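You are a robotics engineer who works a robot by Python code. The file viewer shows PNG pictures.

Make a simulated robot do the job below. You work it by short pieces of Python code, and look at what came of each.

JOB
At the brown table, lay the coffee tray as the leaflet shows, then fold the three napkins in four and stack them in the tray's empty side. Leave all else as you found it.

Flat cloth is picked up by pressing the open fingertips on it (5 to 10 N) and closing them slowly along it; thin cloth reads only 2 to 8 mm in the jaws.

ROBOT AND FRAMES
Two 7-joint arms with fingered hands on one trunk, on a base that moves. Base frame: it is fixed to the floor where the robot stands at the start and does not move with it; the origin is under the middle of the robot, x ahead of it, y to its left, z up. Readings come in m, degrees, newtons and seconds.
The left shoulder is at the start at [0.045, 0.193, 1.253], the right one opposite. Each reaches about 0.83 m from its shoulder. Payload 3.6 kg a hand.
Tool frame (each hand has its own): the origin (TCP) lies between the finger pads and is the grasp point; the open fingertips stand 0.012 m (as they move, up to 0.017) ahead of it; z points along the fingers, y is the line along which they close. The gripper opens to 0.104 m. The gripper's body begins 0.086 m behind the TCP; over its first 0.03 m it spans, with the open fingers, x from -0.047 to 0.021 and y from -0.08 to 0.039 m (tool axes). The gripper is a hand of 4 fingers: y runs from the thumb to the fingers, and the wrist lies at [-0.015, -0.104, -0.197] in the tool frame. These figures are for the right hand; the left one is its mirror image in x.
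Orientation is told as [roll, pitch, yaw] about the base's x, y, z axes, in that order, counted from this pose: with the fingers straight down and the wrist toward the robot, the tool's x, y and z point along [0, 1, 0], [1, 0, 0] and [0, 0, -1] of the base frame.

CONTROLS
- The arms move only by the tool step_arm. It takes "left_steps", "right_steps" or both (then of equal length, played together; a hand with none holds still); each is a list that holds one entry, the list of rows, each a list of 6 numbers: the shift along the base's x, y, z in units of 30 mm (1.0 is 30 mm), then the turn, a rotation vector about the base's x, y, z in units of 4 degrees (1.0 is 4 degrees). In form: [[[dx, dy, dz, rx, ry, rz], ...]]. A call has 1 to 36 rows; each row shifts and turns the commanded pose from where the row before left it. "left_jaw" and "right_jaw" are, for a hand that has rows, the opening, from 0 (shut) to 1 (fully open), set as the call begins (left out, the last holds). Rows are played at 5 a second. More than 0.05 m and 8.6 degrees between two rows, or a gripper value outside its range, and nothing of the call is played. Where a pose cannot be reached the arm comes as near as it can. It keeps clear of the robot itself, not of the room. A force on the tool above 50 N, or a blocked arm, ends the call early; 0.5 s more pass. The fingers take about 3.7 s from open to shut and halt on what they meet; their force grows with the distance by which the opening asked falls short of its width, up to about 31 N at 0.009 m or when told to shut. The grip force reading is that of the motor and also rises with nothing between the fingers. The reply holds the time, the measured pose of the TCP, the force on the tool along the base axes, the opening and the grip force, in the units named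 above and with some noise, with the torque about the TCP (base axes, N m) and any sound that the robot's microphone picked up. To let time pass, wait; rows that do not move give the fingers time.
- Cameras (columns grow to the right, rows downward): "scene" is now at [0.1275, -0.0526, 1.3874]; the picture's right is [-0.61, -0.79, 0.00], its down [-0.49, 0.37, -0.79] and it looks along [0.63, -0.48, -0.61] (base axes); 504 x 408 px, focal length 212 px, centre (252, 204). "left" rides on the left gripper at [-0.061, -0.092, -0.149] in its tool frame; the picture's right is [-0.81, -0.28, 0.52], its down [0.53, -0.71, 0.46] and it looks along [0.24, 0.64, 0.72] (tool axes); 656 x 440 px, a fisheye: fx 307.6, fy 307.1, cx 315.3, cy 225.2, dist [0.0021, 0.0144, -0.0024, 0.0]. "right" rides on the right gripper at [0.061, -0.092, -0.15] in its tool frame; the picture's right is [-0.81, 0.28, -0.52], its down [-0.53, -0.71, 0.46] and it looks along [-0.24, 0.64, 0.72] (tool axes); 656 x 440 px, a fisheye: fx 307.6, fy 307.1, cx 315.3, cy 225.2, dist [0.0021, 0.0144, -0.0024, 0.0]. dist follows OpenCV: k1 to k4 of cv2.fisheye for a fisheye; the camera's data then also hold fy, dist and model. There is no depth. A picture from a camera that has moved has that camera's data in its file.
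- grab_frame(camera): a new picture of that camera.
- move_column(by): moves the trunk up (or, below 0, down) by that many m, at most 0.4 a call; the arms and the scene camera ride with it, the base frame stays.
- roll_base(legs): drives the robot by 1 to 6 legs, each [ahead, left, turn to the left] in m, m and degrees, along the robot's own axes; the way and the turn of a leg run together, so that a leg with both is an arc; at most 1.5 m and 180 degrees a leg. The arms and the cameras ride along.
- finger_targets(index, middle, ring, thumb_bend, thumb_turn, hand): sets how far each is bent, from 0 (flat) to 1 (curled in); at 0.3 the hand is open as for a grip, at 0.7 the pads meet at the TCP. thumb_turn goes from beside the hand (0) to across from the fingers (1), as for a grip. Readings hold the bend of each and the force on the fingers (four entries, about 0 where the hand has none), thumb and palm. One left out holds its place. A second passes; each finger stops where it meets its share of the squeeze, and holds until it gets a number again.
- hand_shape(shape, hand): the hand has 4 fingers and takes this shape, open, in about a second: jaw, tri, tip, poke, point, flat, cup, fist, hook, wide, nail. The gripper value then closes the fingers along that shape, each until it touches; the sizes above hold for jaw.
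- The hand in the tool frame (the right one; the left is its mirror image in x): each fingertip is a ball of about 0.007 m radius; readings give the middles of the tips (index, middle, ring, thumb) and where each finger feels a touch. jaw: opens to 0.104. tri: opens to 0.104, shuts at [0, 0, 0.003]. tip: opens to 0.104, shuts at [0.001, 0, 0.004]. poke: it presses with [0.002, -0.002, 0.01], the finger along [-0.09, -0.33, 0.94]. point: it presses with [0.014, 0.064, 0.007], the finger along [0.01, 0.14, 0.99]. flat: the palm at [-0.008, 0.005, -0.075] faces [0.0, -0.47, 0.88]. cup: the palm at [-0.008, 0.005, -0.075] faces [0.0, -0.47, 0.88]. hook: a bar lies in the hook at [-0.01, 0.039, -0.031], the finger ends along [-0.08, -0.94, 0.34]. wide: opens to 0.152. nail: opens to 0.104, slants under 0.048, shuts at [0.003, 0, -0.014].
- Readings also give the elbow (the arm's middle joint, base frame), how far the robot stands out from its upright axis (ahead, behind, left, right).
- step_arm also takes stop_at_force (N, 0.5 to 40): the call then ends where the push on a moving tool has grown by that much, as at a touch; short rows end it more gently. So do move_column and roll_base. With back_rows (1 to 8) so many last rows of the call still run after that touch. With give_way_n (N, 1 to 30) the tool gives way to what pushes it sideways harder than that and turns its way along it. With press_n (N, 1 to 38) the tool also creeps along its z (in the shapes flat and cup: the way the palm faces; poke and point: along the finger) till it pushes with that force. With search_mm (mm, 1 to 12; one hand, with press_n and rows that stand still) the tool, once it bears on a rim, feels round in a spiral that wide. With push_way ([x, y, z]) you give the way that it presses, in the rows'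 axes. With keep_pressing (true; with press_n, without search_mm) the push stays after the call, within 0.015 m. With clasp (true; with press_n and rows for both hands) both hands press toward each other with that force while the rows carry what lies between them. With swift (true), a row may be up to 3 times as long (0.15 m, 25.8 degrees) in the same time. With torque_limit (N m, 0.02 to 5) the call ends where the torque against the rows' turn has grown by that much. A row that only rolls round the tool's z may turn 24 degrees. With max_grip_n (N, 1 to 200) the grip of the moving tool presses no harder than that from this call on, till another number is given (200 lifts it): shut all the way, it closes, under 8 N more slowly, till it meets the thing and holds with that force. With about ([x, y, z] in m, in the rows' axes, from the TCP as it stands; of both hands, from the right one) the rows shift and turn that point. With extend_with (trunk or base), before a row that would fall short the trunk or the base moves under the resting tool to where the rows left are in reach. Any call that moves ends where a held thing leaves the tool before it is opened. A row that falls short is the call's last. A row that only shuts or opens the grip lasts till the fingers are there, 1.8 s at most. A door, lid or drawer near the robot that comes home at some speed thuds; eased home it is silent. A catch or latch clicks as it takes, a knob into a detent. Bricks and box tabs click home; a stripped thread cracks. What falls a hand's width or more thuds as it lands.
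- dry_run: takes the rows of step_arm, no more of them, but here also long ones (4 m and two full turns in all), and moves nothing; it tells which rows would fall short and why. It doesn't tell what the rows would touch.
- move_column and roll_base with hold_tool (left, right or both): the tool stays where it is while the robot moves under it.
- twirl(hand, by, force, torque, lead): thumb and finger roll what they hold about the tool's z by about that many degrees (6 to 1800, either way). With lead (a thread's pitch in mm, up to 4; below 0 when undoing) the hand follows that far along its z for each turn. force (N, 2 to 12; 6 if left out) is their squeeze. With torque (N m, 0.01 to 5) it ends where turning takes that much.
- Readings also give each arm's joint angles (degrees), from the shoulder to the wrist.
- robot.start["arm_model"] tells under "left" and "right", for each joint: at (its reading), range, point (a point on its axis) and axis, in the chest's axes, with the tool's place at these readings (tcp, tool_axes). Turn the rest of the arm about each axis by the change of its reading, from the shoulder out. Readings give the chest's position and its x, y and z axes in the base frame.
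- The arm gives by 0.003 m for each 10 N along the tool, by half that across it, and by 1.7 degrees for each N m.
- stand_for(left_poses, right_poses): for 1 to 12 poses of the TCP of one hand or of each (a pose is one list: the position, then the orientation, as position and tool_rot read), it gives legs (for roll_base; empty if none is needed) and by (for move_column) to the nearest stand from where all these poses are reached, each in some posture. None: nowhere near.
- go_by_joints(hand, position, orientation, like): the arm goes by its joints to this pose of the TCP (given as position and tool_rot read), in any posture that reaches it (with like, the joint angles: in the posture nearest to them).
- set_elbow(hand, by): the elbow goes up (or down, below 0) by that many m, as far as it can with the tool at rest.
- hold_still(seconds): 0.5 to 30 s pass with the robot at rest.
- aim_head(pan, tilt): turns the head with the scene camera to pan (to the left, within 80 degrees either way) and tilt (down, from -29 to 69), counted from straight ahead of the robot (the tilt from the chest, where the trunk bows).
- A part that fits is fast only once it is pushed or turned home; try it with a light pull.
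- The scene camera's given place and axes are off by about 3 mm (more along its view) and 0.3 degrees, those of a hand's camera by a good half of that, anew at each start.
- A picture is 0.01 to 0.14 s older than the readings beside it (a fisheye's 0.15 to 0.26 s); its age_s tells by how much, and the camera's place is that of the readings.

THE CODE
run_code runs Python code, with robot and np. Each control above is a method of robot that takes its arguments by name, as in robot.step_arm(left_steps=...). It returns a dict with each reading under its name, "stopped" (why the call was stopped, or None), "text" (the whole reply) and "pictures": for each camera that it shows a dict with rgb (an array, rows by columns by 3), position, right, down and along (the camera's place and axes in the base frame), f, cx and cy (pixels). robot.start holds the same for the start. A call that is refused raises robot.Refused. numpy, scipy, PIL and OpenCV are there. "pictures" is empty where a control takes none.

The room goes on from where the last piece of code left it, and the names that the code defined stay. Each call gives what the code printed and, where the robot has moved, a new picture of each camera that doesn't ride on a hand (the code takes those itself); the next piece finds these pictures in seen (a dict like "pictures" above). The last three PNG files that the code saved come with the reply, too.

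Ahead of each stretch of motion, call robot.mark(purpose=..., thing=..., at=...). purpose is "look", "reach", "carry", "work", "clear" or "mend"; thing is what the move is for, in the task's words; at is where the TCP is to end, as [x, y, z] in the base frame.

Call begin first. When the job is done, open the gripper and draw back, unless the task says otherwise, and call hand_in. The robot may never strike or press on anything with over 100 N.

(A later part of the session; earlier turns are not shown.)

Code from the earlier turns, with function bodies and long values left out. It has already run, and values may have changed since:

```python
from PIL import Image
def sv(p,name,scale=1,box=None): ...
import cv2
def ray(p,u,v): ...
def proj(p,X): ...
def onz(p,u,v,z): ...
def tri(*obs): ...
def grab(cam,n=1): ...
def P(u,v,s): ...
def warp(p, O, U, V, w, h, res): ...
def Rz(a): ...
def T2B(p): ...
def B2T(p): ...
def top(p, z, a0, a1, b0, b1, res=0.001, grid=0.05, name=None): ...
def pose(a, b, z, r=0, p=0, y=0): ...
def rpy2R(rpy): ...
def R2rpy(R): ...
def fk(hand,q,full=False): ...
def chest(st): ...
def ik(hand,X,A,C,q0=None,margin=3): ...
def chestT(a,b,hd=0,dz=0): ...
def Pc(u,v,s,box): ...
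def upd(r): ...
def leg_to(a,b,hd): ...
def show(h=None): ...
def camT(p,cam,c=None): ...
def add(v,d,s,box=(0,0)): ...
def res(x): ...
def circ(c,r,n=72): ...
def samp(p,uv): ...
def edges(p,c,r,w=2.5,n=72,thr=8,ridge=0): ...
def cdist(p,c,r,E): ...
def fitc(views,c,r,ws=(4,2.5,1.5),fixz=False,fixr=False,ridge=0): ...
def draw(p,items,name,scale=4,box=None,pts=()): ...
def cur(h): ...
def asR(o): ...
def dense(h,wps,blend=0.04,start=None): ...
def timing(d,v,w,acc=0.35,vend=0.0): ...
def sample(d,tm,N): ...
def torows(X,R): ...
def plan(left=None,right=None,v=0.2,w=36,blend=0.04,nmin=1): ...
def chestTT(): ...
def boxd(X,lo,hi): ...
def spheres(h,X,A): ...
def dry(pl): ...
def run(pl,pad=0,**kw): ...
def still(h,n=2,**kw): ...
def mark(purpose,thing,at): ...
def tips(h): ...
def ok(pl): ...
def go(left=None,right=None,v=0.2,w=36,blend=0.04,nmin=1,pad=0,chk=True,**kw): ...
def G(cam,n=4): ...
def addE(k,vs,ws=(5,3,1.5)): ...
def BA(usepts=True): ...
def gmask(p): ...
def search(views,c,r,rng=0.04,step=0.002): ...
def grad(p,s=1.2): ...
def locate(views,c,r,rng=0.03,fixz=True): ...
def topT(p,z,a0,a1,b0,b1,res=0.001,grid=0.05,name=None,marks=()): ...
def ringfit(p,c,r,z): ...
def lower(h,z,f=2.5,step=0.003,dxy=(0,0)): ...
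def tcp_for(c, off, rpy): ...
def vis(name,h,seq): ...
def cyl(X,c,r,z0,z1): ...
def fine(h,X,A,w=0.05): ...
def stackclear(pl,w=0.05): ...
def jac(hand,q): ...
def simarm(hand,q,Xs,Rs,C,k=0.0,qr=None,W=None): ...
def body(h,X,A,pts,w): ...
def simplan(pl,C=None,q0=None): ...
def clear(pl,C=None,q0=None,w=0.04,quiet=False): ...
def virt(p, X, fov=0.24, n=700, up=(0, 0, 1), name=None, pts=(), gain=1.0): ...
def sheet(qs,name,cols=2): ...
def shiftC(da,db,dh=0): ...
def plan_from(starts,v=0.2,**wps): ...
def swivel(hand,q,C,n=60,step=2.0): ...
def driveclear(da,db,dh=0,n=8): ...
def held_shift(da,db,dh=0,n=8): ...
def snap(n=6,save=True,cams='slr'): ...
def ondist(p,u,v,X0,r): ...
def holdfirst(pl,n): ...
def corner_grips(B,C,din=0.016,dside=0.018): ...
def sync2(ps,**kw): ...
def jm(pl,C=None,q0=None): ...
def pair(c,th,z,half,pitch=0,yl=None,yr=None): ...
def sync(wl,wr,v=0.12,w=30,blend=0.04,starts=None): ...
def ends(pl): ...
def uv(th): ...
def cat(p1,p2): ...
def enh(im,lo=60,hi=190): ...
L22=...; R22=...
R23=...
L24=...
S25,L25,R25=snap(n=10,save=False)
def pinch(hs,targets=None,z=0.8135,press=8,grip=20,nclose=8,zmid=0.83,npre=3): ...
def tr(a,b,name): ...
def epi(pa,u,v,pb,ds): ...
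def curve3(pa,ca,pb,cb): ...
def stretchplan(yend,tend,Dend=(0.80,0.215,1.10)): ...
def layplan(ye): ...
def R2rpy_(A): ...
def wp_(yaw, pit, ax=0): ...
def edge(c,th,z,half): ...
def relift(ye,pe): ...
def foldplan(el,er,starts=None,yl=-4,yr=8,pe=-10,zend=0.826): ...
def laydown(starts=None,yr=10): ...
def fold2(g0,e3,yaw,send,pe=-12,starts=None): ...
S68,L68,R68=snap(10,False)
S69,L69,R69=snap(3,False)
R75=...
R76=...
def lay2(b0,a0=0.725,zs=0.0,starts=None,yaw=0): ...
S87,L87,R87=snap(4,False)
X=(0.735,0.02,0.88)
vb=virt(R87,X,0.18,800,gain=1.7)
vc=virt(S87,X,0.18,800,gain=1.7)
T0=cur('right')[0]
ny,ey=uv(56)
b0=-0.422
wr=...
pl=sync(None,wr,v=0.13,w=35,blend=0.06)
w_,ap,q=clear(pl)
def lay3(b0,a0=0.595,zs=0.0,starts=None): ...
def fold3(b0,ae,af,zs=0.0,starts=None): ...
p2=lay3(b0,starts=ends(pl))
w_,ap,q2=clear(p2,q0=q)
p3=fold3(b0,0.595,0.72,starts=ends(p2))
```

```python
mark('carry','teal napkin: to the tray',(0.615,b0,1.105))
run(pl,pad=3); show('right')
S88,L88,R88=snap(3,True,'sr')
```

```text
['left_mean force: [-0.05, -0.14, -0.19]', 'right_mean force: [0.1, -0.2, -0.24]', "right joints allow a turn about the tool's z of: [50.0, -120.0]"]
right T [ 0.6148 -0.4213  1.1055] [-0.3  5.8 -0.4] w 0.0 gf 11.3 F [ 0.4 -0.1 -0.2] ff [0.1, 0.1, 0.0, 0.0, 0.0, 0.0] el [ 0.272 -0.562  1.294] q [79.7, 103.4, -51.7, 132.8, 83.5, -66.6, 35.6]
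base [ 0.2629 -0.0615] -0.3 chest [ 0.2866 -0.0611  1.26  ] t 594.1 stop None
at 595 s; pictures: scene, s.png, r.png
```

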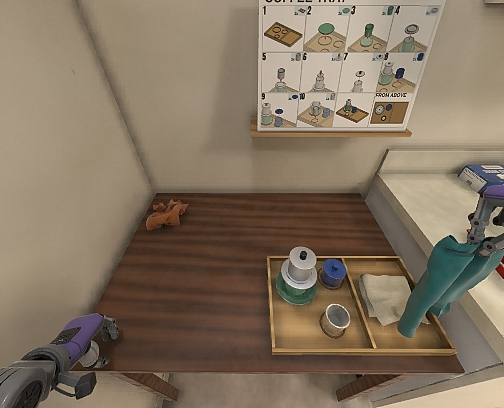

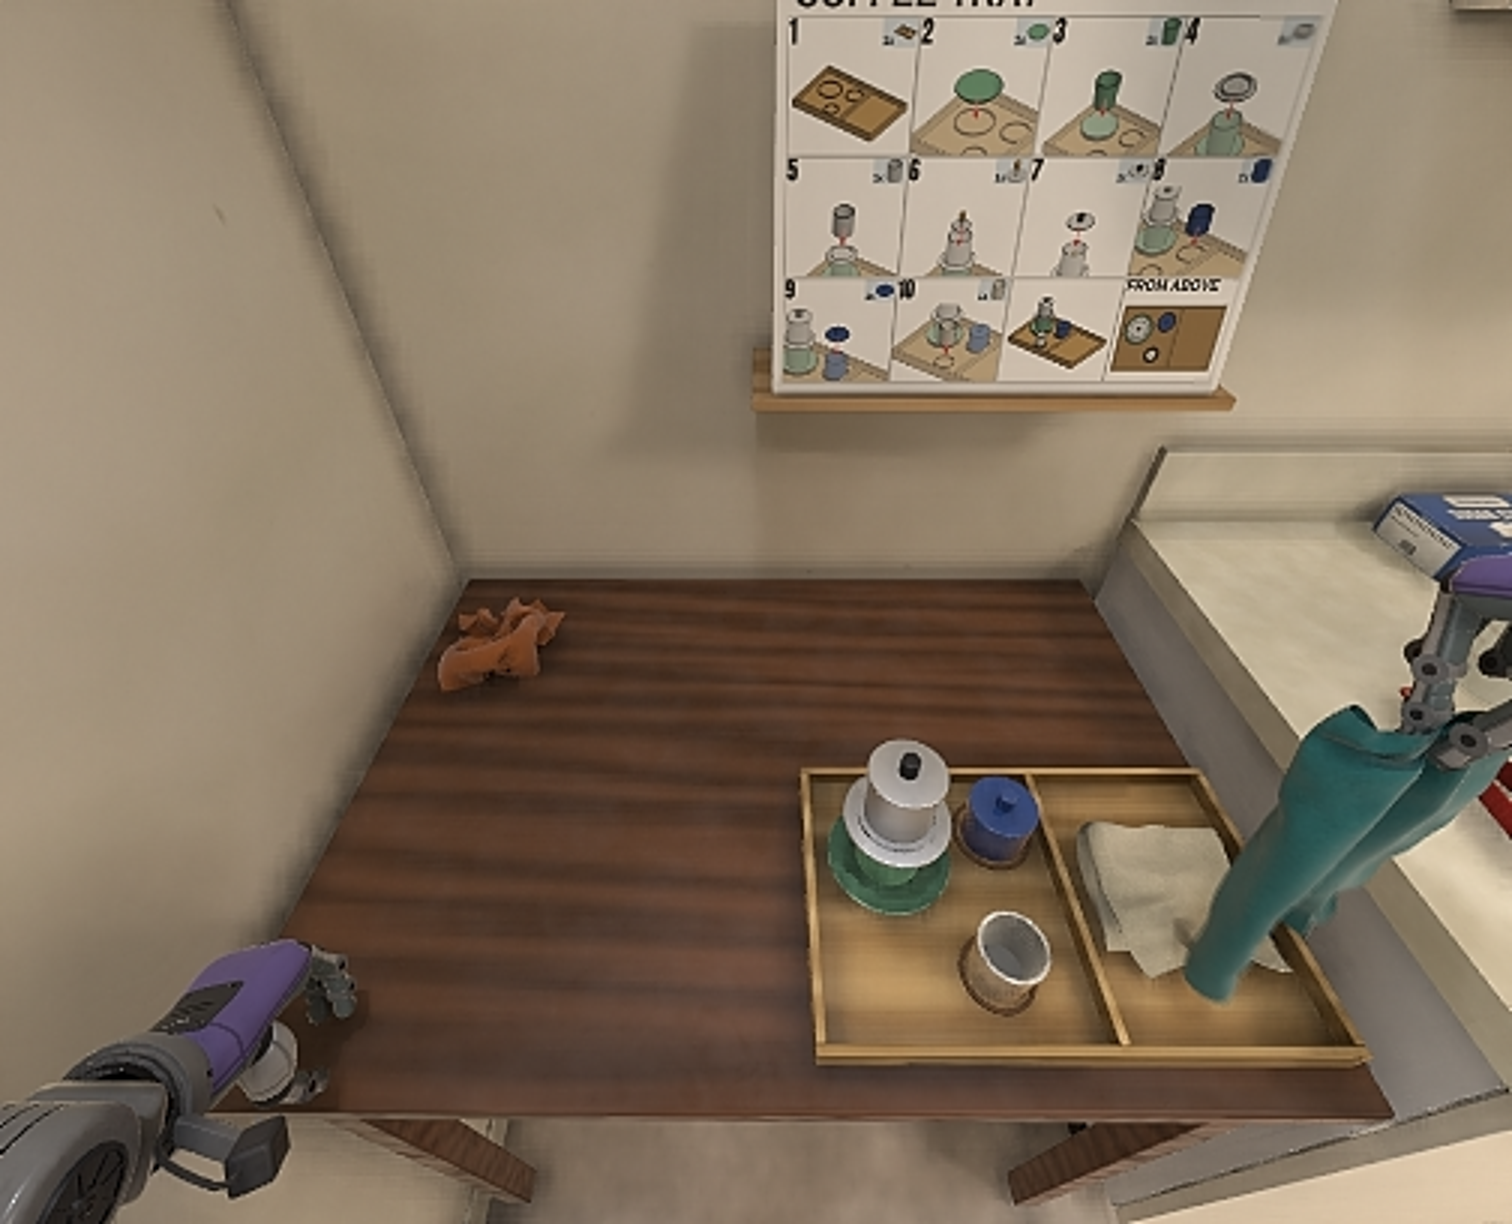

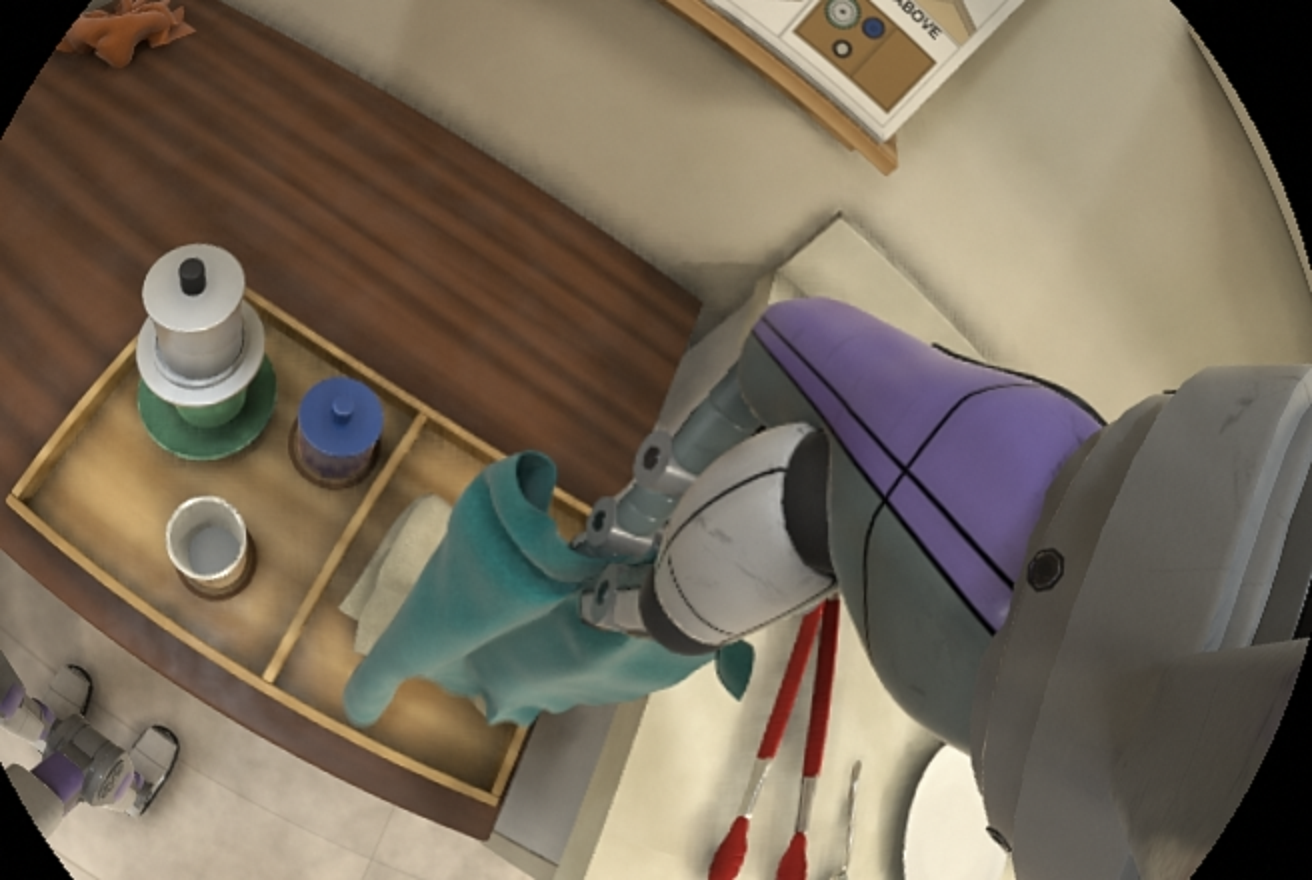

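```python
upd(robot.hold_still(seconds=2.5))
S88,L88,R88=snap(2,False)
X=(0.60,-0.43,0.88)
vb=virt(R88,X,0.2,800,gain=1.6,up=(1,0,0)); vc=virt(S88,X,0.2,800,gain=1.6)
Image.fromarray(np.hstack([vb['show'],vc['show']])).save('v88.png')
```

```text
at 598 s; pictures: scene, v88.png
```

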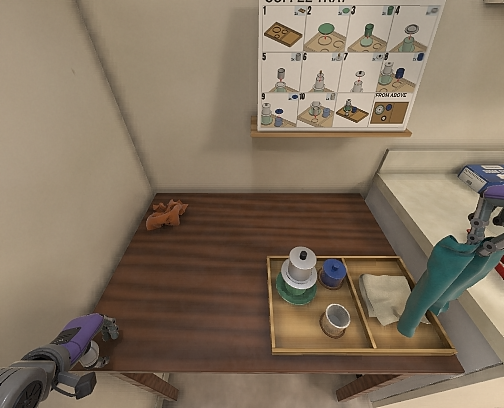

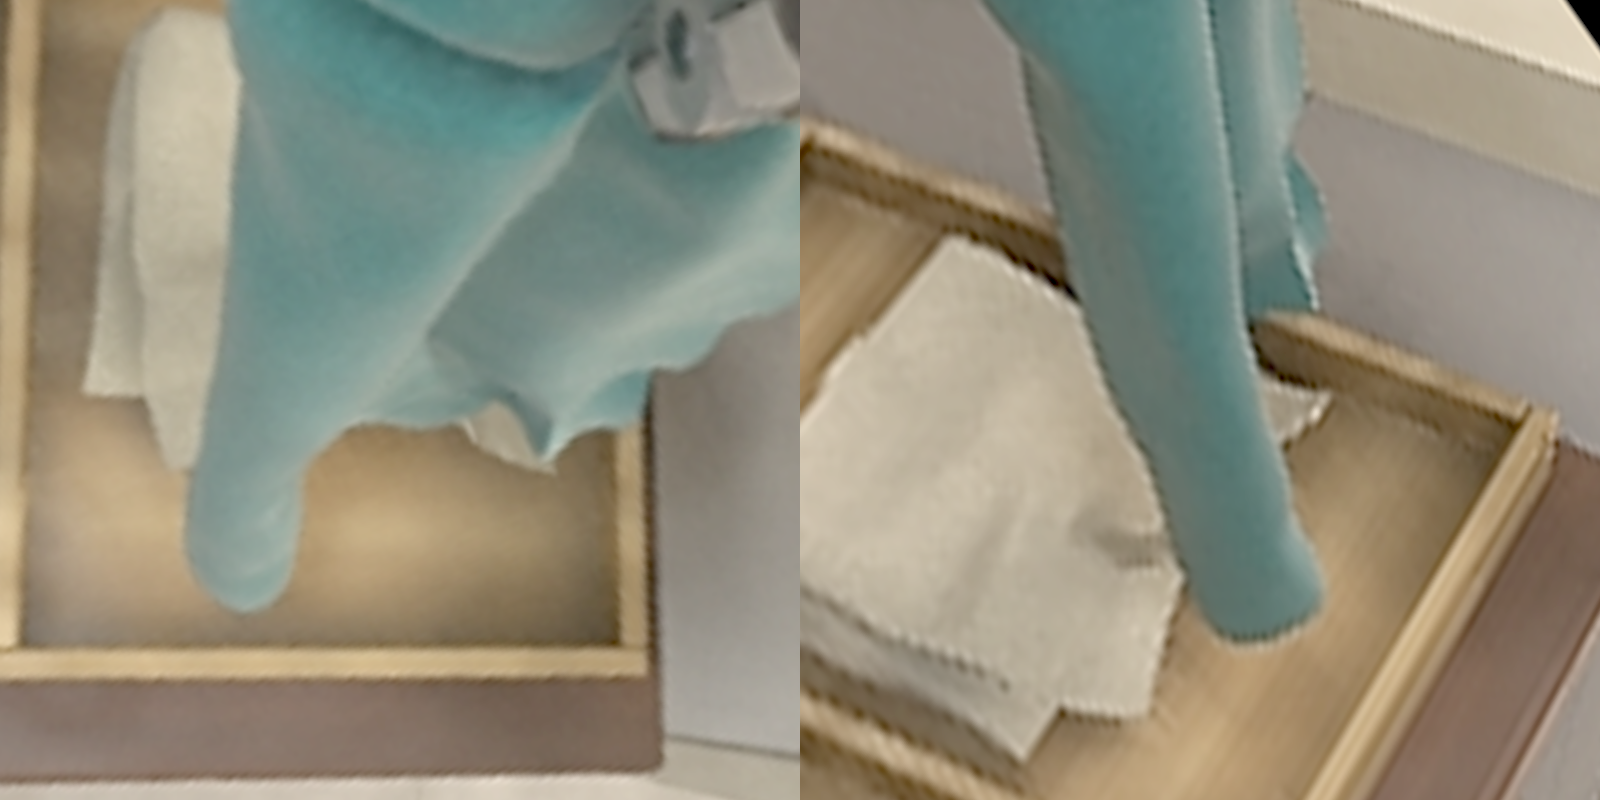

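```python
for nm,a_,b_ in [('foldcorner',(245,608),(505,622)),('foldL',(188,560),(420,635)),('notch',(545,455),(515,312)),('open',(640,428),(525,240)),('mid',(380,424),(450,325))]:
    X_,r=tri((vb,*a_),(vc,*b_)); print(nm,X_.round(3),r)
for u in [(640,428),(380,424)]: print(u,[ (z,np.round(onz(vb,*u,z),3).tolist()) for z in (0.87,0.885,0.90)])
```

```text
foldcorner [ 0.55  -0.393  0.864] [0.0013, 0.0013]
foldL [ 0.563 -0.377  0.869] [0.003, 0.003]
notch [ 0.586 -0.466  0.885] [0.0001, 0.0001]
open [ 0.595 -0.491  0.884] [0.0009, 0.0009]
mid [ 0.584 -0.418  0.93 ] [0.0032, 0.0032]
(640, 428) [(0.87, [0.596, -0.496, 0.87]), (0.885, [0.594, -0.491, 0.885]), (0.9, [0.592, -0.486, 0.9])]
(380, 424) [(0.87, [0.595, -0.427, 0.87]), (0.885, [0.593, -0.424, 0.885]), (0.9, [0.591, -0.421, 0.9])]
at 598 s; pictures: none, as the robot has not moved
```

```python
b0=-0.416
p2=sync(None,[((0.627,b0,1.075),(0,6,0)),((0.65,b0,1.038),(0,4,0)),((0.70,b0,0.992),(0,-2,0)),((0.742,b0,0.96),(0,-12,0))],v=0.075,blend=0.02)
w_,ap,q=clear(p2); print(jm(p2))
if ok(p2):
    mark('carry','teal napkin: lay it on the stack',(0.742,b0,0.96))
    run(p2,pad=1); show('right')
    S89,L89,R89=snap(4,False)
    a=topT(R89,0.835,0.50,0.82,-0.56,-0.28,0.0004); b=topT(S89,0.835,0.50,0.82,-0.56,-0.28,0.0004)
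    Image.fromarray(np.hstack([a,b])).save('t89.png')
    X=(0.68,-0.42,0.87)
    Image.fromarray(np.hstack([virt(R89,X,0.26,800,gain=1.4)['show'],virt(S89,X,0.26,800,gain=1.4)['show']])).save('v89.png')
```

```text
right 15 rows; near: {} jmargin 11 (j4 row 0) end el [ 0.36 -0.56  1.22] q [ 65.  84. -67. 117.  33. -38.  61.]
{'right': 11.0}
["right joints allow a turn about the tool's z of: [130.0, -10.0]"]
right T [ 0.742  -0.4155  0.9591] [  0.4 -12.    0.1] w 0.0 gf 11.0 F [ 0.2 -0.  -0.4] ff [0.1, 0.1, 0.1, 0.1, 0.0, 0.0] el [ 0.356 -0.562  1.22 ] q [62.8, 84.1, -65.1, 116.8, 33.2, -37.5, 60.3]
base [ 0.2629 -0.0615] -0.3 chest [ 0.2866 -0.0611  1.26  ] t 601.4 stop None
at 602 s; pictures: scene, t89.png, v89.png
```

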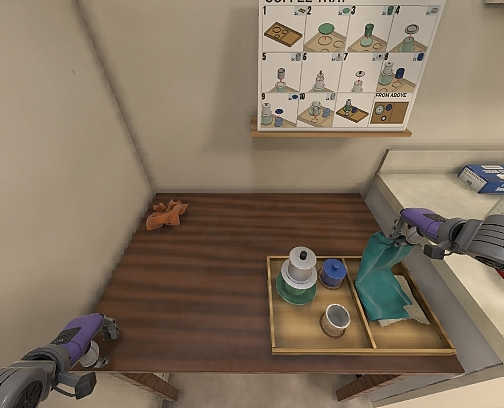

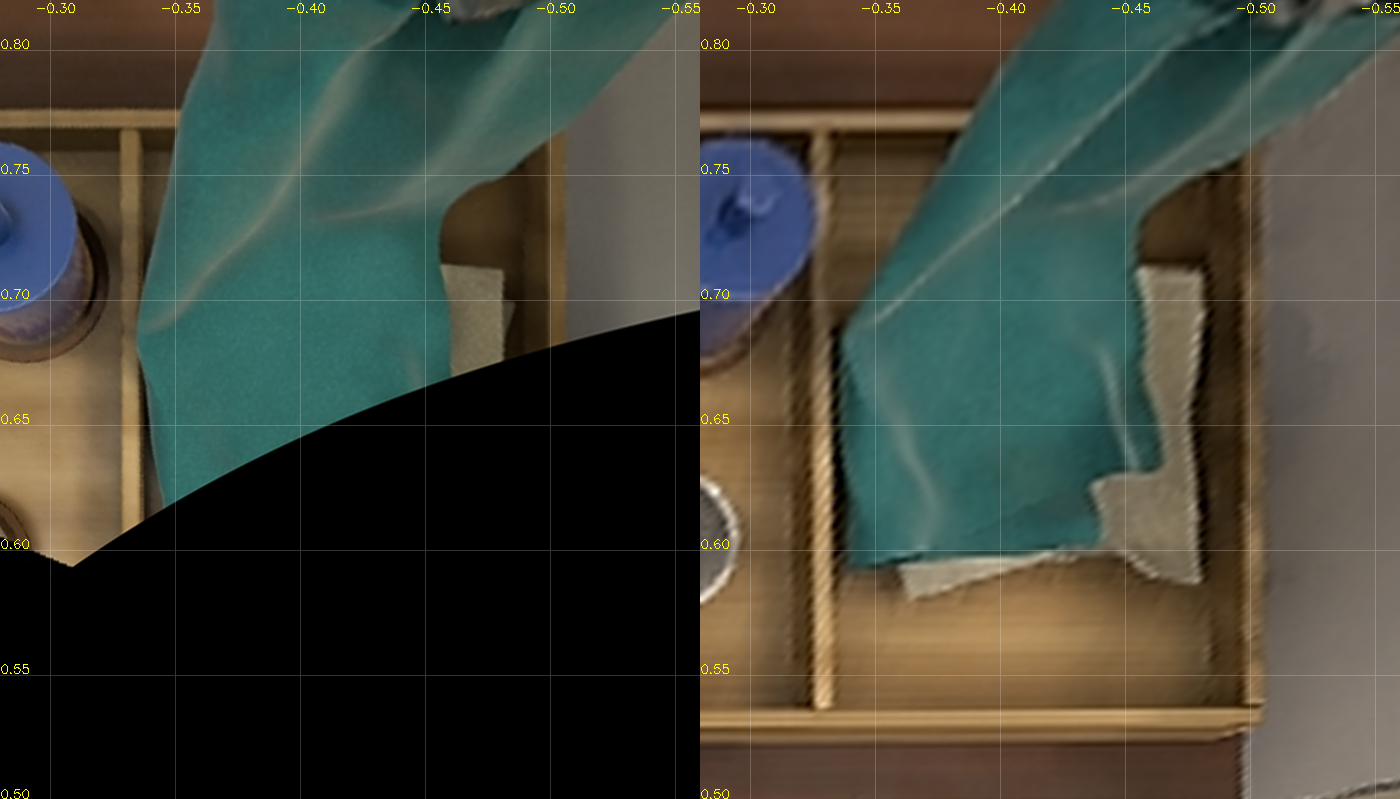

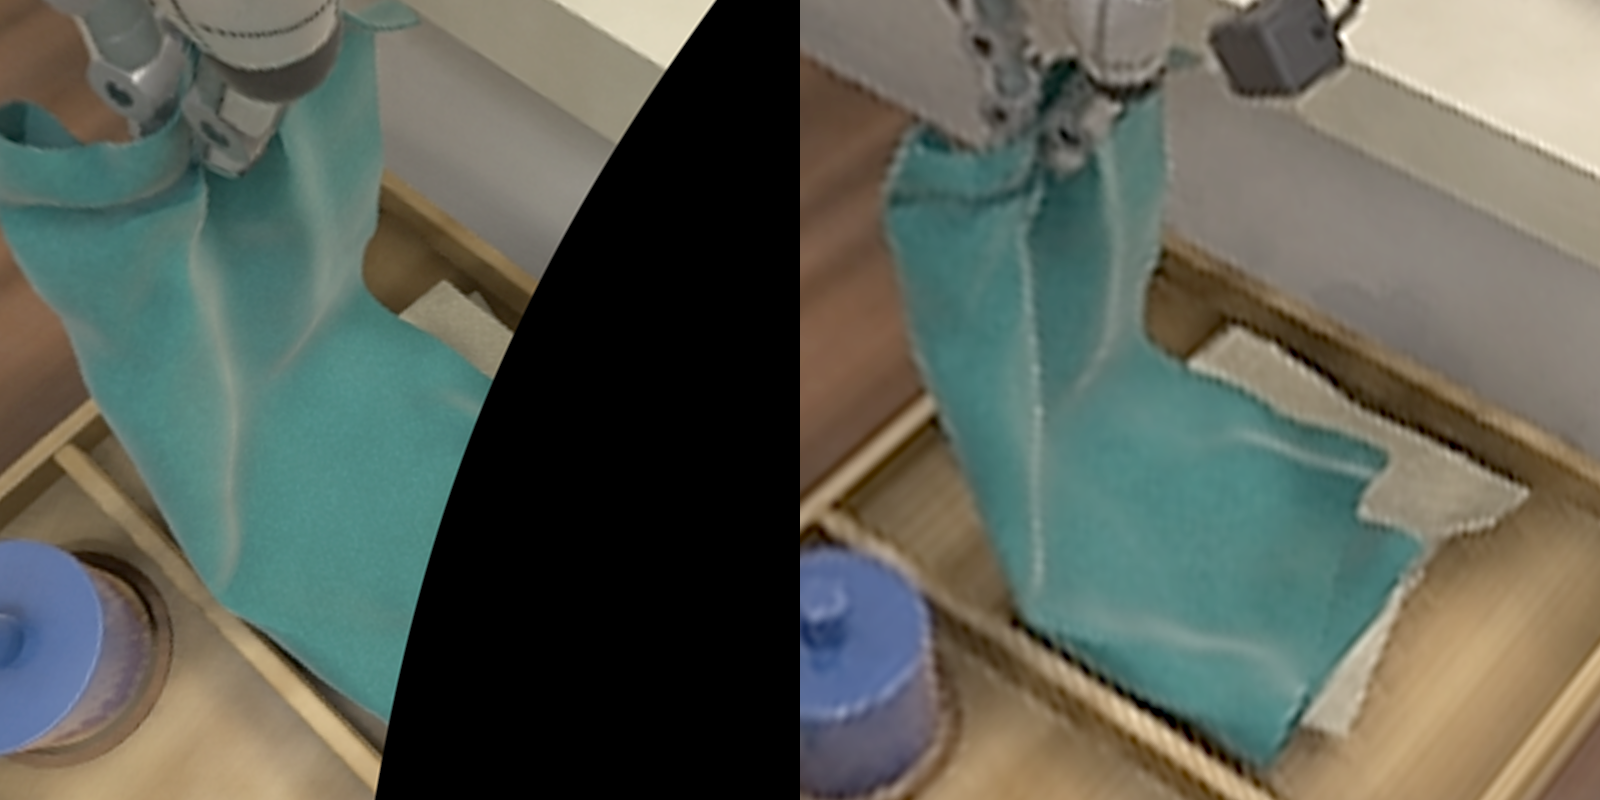

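```python
a=topT(L68,0.812,0.52,0.76,-0.10,0.14,0.0004,grid=0.02); b=topT(L69,0.812,0.52,0.76,-0.10,0.14,0.0004,grid=0.02)
a2=topT(R75,0.806,0.60,0.84,-0.04,0.20,0.0004,grid=0.02); b2=topT(R76,0.806,0.60,0.84,-0.04,0.20,0.0004,grid=0.02)
Image.fromarray(np.vstack([np.hstack([a,b]),np.hstack([a2,b2])])).save('fr.png')
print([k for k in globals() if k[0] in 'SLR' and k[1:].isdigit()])
```

```text
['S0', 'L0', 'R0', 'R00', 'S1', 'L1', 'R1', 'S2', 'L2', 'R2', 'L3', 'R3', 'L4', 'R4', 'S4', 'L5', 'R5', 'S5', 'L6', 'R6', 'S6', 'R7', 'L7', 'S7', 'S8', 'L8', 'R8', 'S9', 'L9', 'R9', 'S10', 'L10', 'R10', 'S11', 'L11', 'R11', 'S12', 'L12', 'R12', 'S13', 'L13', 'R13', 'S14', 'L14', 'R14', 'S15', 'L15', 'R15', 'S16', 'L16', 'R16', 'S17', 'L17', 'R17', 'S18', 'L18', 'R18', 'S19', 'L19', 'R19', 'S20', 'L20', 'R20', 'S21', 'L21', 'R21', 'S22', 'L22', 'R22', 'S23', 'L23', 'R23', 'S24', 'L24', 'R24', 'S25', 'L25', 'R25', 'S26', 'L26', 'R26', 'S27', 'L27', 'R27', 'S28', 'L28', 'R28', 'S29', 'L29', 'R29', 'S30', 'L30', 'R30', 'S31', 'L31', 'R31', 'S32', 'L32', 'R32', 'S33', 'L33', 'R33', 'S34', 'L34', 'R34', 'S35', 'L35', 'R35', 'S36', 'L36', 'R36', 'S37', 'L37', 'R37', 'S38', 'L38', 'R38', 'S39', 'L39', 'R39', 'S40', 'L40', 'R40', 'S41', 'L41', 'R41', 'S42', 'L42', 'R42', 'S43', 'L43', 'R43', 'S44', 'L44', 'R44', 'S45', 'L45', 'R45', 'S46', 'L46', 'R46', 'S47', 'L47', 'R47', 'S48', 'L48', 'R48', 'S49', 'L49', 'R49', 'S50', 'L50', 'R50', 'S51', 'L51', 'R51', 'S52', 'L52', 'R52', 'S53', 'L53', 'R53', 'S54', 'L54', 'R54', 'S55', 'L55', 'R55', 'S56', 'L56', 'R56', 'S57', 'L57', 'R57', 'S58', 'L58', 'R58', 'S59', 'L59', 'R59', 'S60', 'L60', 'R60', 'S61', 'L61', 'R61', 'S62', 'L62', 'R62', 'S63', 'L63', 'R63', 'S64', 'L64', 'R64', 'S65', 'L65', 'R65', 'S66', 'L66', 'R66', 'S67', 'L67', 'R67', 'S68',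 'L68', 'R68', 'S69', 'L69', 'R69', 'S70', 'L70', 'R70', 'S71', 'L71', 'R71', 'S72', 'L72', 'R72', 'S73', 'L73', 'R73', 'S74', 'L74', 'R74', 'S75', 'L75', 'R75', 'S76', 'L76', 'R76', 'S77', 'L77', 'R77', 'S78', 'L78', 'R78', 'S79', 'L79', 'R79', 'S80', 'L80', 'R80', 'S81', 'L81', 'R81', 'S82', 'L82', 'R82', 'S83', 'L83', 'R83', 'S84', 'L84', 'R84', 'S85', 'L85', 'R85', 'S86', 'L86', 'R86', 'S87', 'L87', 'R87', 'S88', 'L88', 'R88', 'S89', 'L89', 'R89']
at 602 s; pictures: fr.png
```

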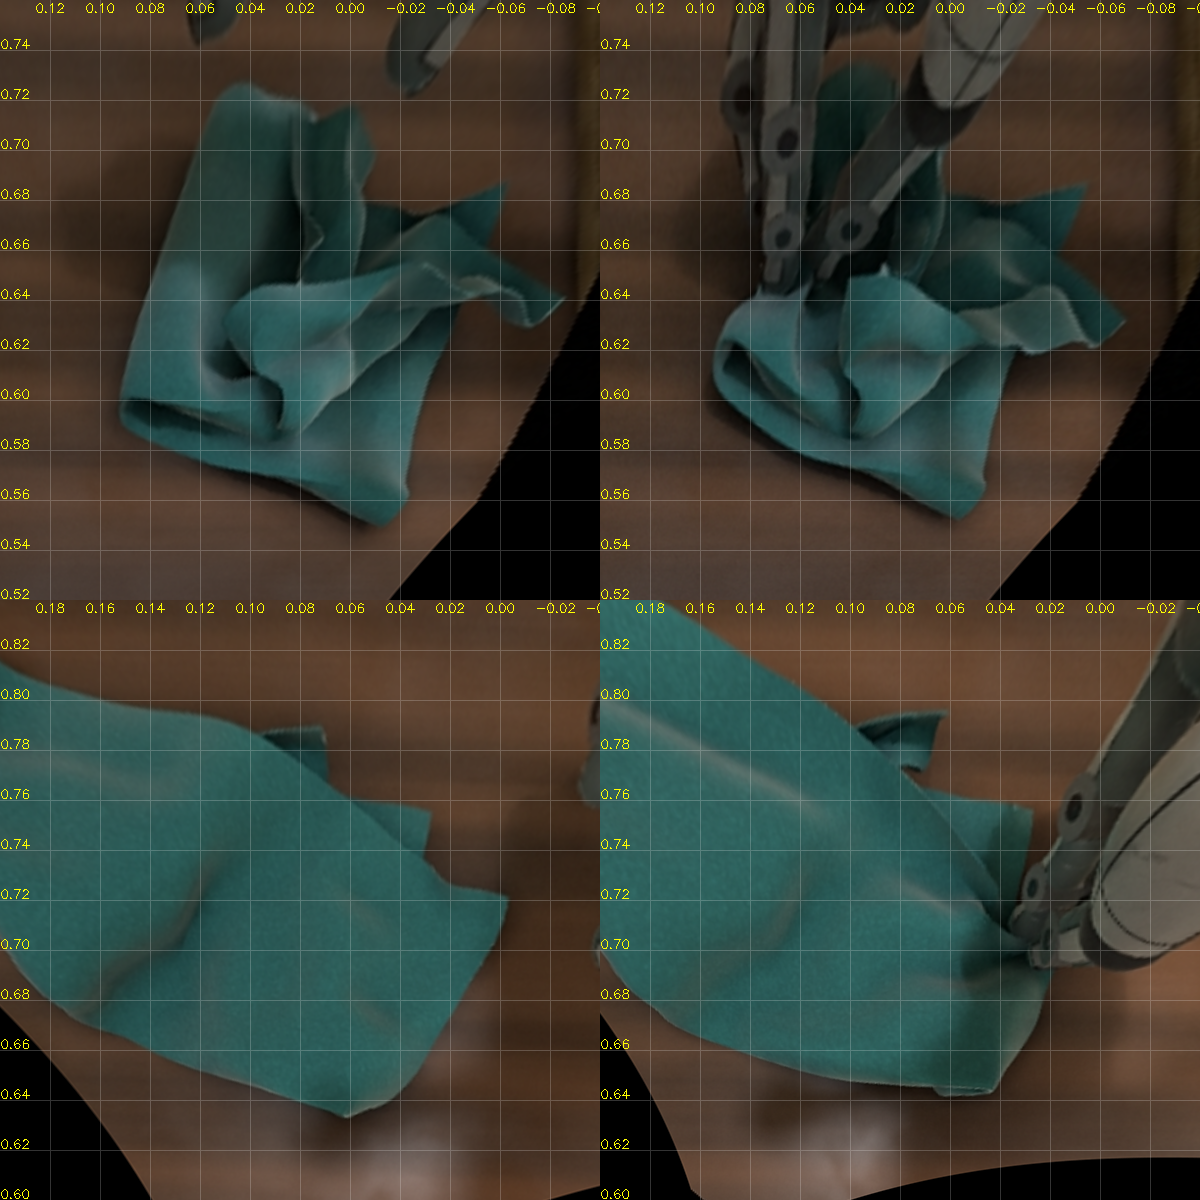

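```python
ims=[]
for i in range(20,36):
    im=globals()['L%d'%i]['rgb'][:,:].copy(); im=cv2.resize(im,(400,268)); cv2.putText(im,'L%d'%i,(5,20),0,0.7,(255,255,0),2); ims.append(im)
Image.fromarray(np.vstack([np.hstack(ims[4*j:4*j+4]) for j in range(4)])).save('hist.png')
```

```text
at 602 s; pictures: hist.png
```

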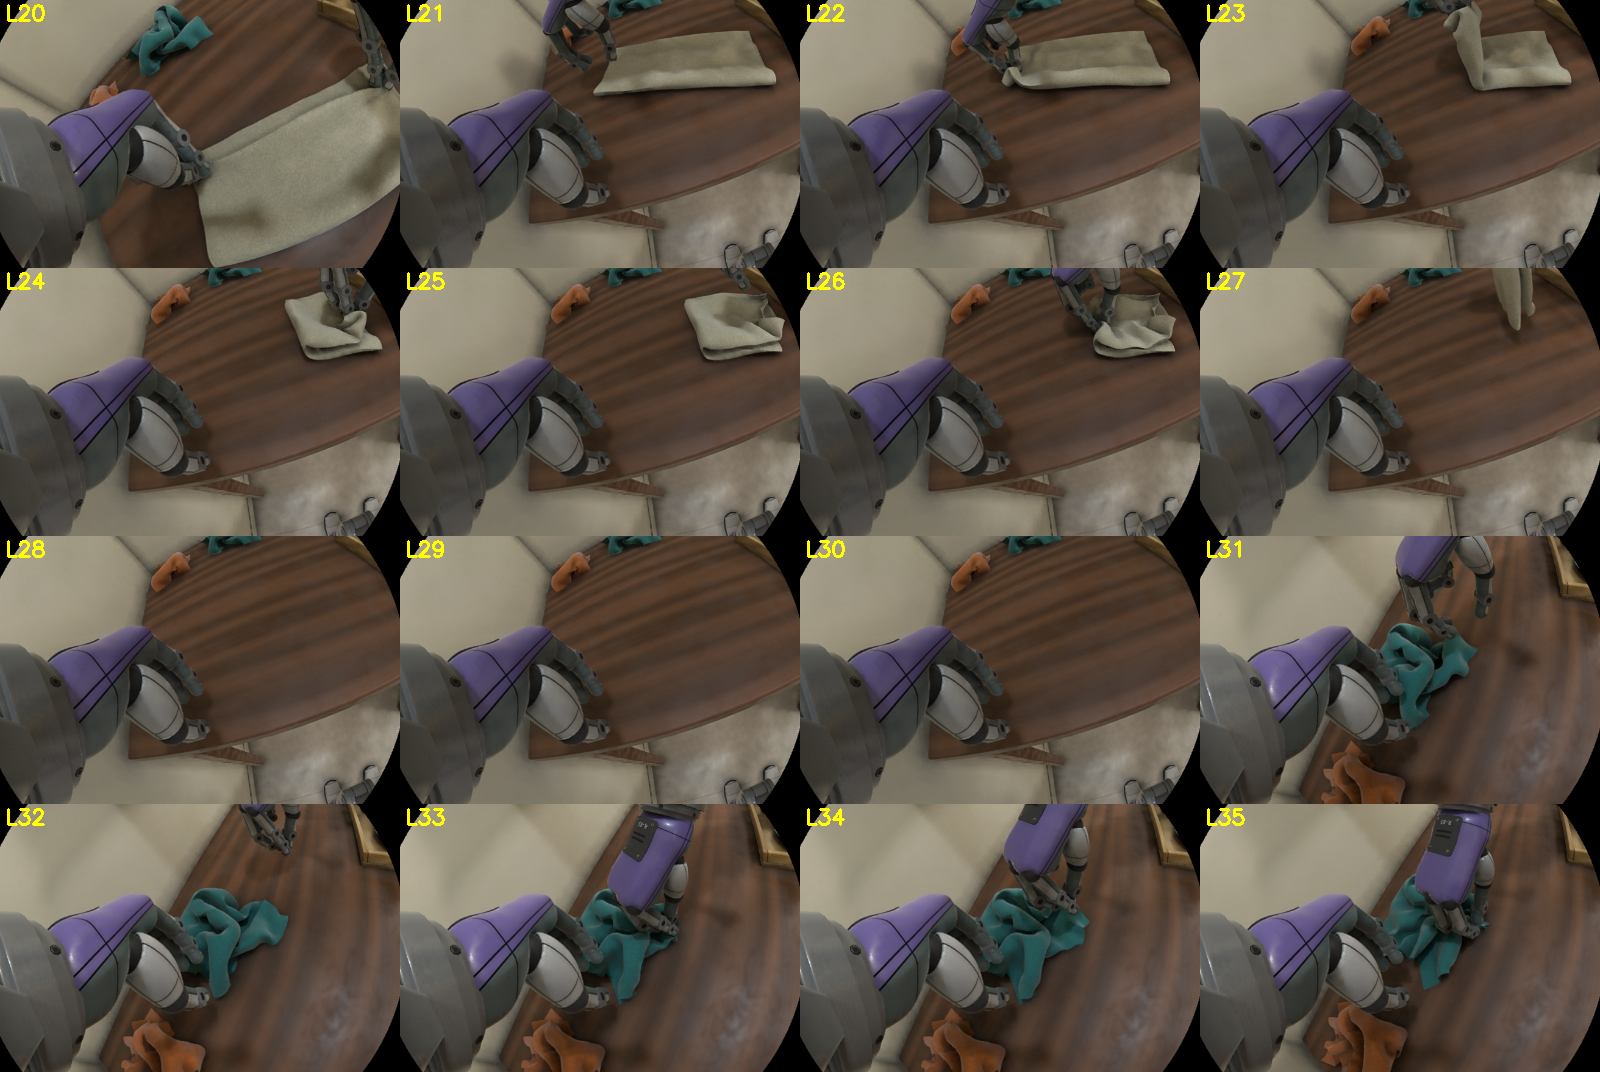

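```python
ims=[virt(L22,(0.715,0.18,0.815),0.14,500,gain=1.4)['show'],virt(R22,(0.715,0.18,0.815),0.14,500,gain=1.4)['show'],virt(R23,(0.67,0.085,0.88),0.18,500,gain=1.4)['show'],
     virt(L24,(0.64,0.02,0.82),0.2,500,gain=1.4)['show'],virt(L25,(0.64,0.02,0.82),0.2,500,gain=1.4)['show'],virt(R25,(0.64,0.02,0.82),0.2,500,gain=1.4)['show']]
Image.fromarray(np.vstack([np.hstack(ims[:3]),np.hstack(ims[3:])])).save('hist2.png')
```

```text
at 602 s; pictures: hist2.png
```

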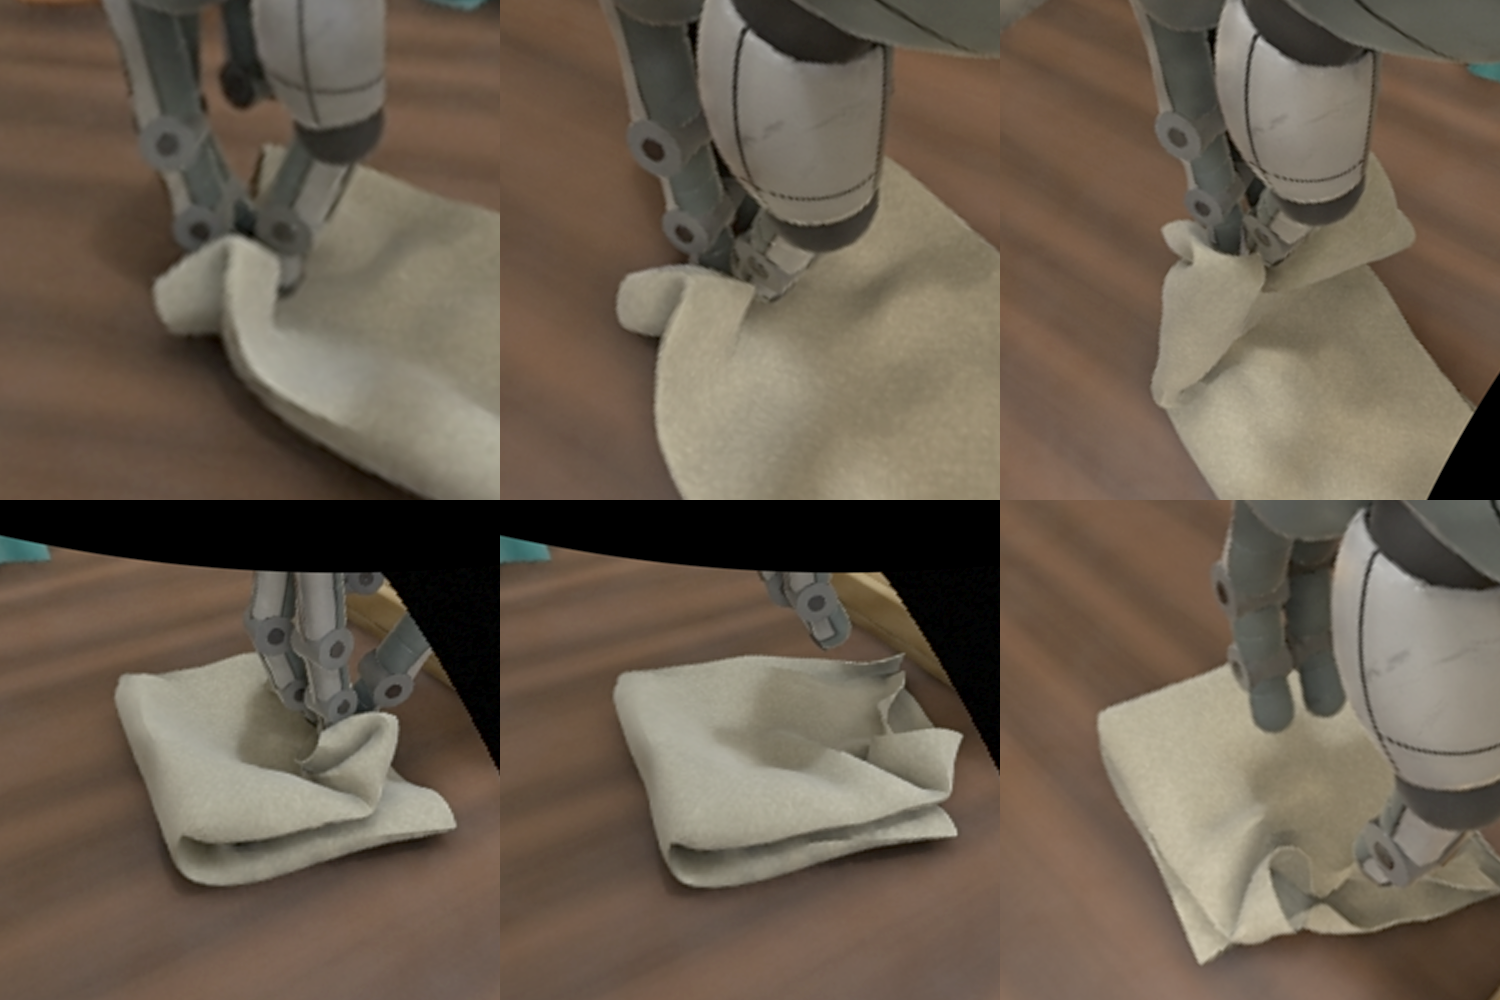

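```python
n3,_=uv(70); s0=np.array([0.615,-0.025])
wr=[((0.70,b0,1.0),(0,-4,0)),((0.665,b0,1.06),(0,0,0)),((0.69,b0,1.112),(0,-6,0)),((0.79,-0.405,1.112),(0,-18,0)),((0.855,-0.25,1.112),(0,-26,12)),((0.84,-0.06,1.105),(0,-22,40)),((0.73,0.01,1.085),(0,-8,60)),((*s0,1.075),(0,4,70))]
pl=sync(None,wr,v=0.14,w=35,blend=0.05); w_,ap,q=clear(pl); print(jm(pl))
def layT(starts=None):
    return sync(None,[((*(s0+n3*0.004),1.045),(0,5,70)),((*(s0+n3*0.03),1.005),(0,4,70)),((*(s0+n3*0.12),0.918),(0,2,70)),((*(s0+n3*0.195),0.852),(0,0,70)),((*(s0+n3*0.218),0.824),(0,0,70))],v=0.09,blend=0.02,starts=starts)
p2=layT(ends(pl)); clear(p2,q0=q); print(jm(p2,q0=q))
if ok(cat(pl,p2)) and min(w_,ap)>0.02:
    mark('mend','teal napkin: back to the table to square it',(*s0,1.075))
    run(pl,pad=3); show('right')
    S90,L90,R90=snap(2,True,'s')
```

```text
right 34 rows; near: {} jmargin 15 (j4 row 6) end el [ 0.58 -0.39  1.2 ] q [ 96.  32. -71. 126.  75. -76.  22.]
{'right': 15.0}
right 21 rows; near: {} jmargin 16 (j2 row 21) end el [ 0.56 -0.18  1.08] q [ 75.  -7. -88.  63.  55. -44.   3.]
{'right': 16.0}
['left_mean force: [-0.02, -0.06, -0.26]', 'right_mean force: [0.3, -0.01, -0.18]', "right joints allow a turn about the tool's z of: [170.0, -190.0]"]
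right T [ 0.6148 -0.0261  1.0751] [-0.3  3.8 70. ] w 0.0 gf 10.6 F [ 0.5  0.1 -0.2] ff [0.0, 0.0, 0.0, 0.0, 0.0, 0.0] el [ 0.58  -0.396  1.204] q [96.8, 32.1, -72.0, 126.5, 75.5, -74.7, 22.6]
base [ 0.2629 -0.0615] -0.3 chest [ 0.2864 -0.0611  1.2606] t 609.3 stop None
at 610 s; pictures: scene, s.png
```

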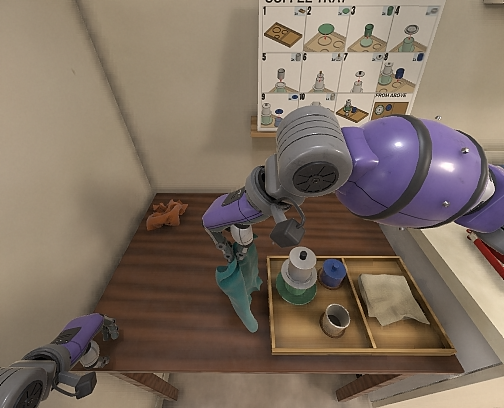

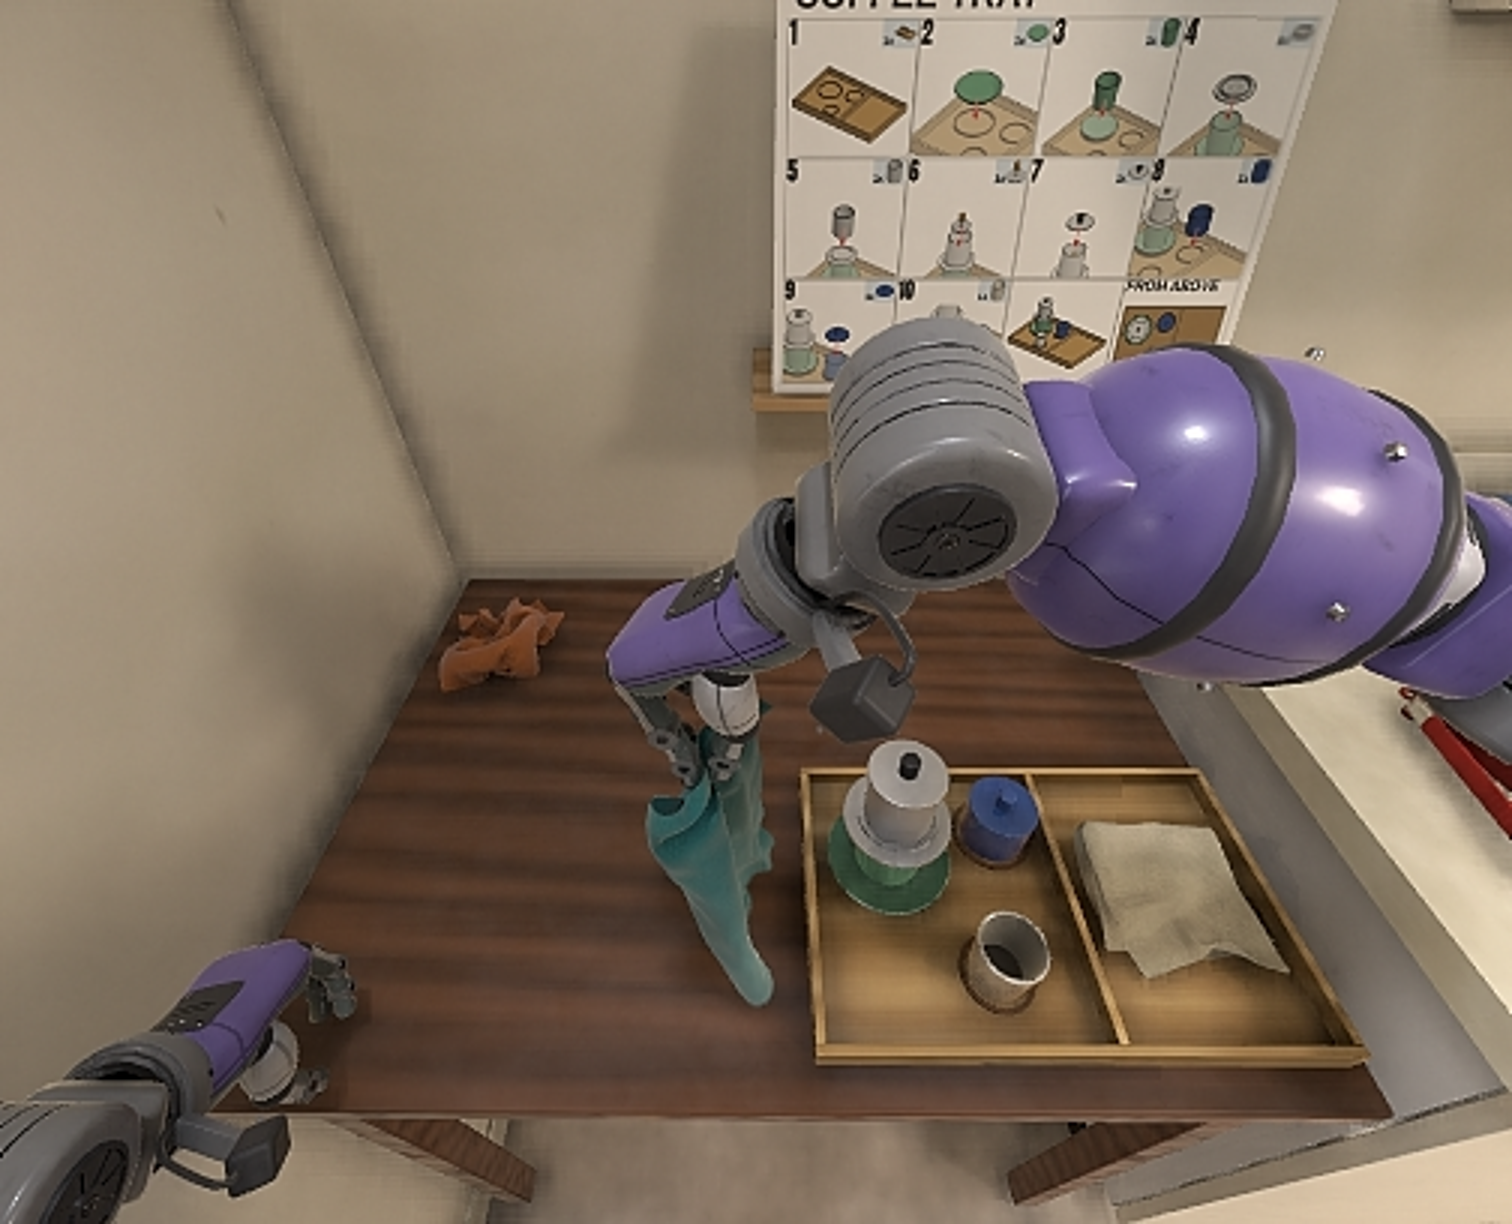

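```python
s0=np.array([0.628,-0.014]); p2=layT(); w_,ap,q=clear(p2); print(jm(p2))
if ok(p2) and min(w_,ap)>0.02:
    mark('mend','teal napkin: lay the strip flat',p2['right'][0][-1])
    run(p2); show('right')
    S91,L91,R91=snap(6,False)
    a=topT(L91,0.808,0.51,0.83,-0.09,0.28,0.0005); b=topT(S91,0.808,0.51,0.83,-0.09,0.28,0.0005)
    Image.fromarray(np.hstack([a,b])).save('t91.png')
    X=(0.70,0.18,0.815)
    Image.fromarray(np.hstack([virt(L91,X,0.18,800,gain=1.5)['show'],virt(R91,X,0.18,800,gain=1.5)['show']])).save('v91.png')
```

```text
right 21 rows; near: {} jmargin 12 (j2 row 21) end el [ 0.56 -0.17  1.09] q [ 76. -11. -88.  56.  59. -42.  -1.]
{'right': 12.0}
["right joints allow a turn about the tool's z of: [60.0, -30.0]"]
right T [0.7021 0.1918 0.8246] [ 0.   0.4 69.9] w 0.0 gf 11.4 F [ 0.3 -0.2 -0.1] ff [0.0, 0.1, 0.0, 0.0, 0.0, 0.0] el [ 0.556 -0.162  1.09 ] q [75.3, -11.5, -86.5, 55.1, 57.9, -43.1, -1.8]
base [ 0.2629 -0.0615] -0.3 chest [ 0.2863 -0.0612  1.2608] t 616.3 stop None
at 616 s; pictures: scene, t91.png, v91.png
```

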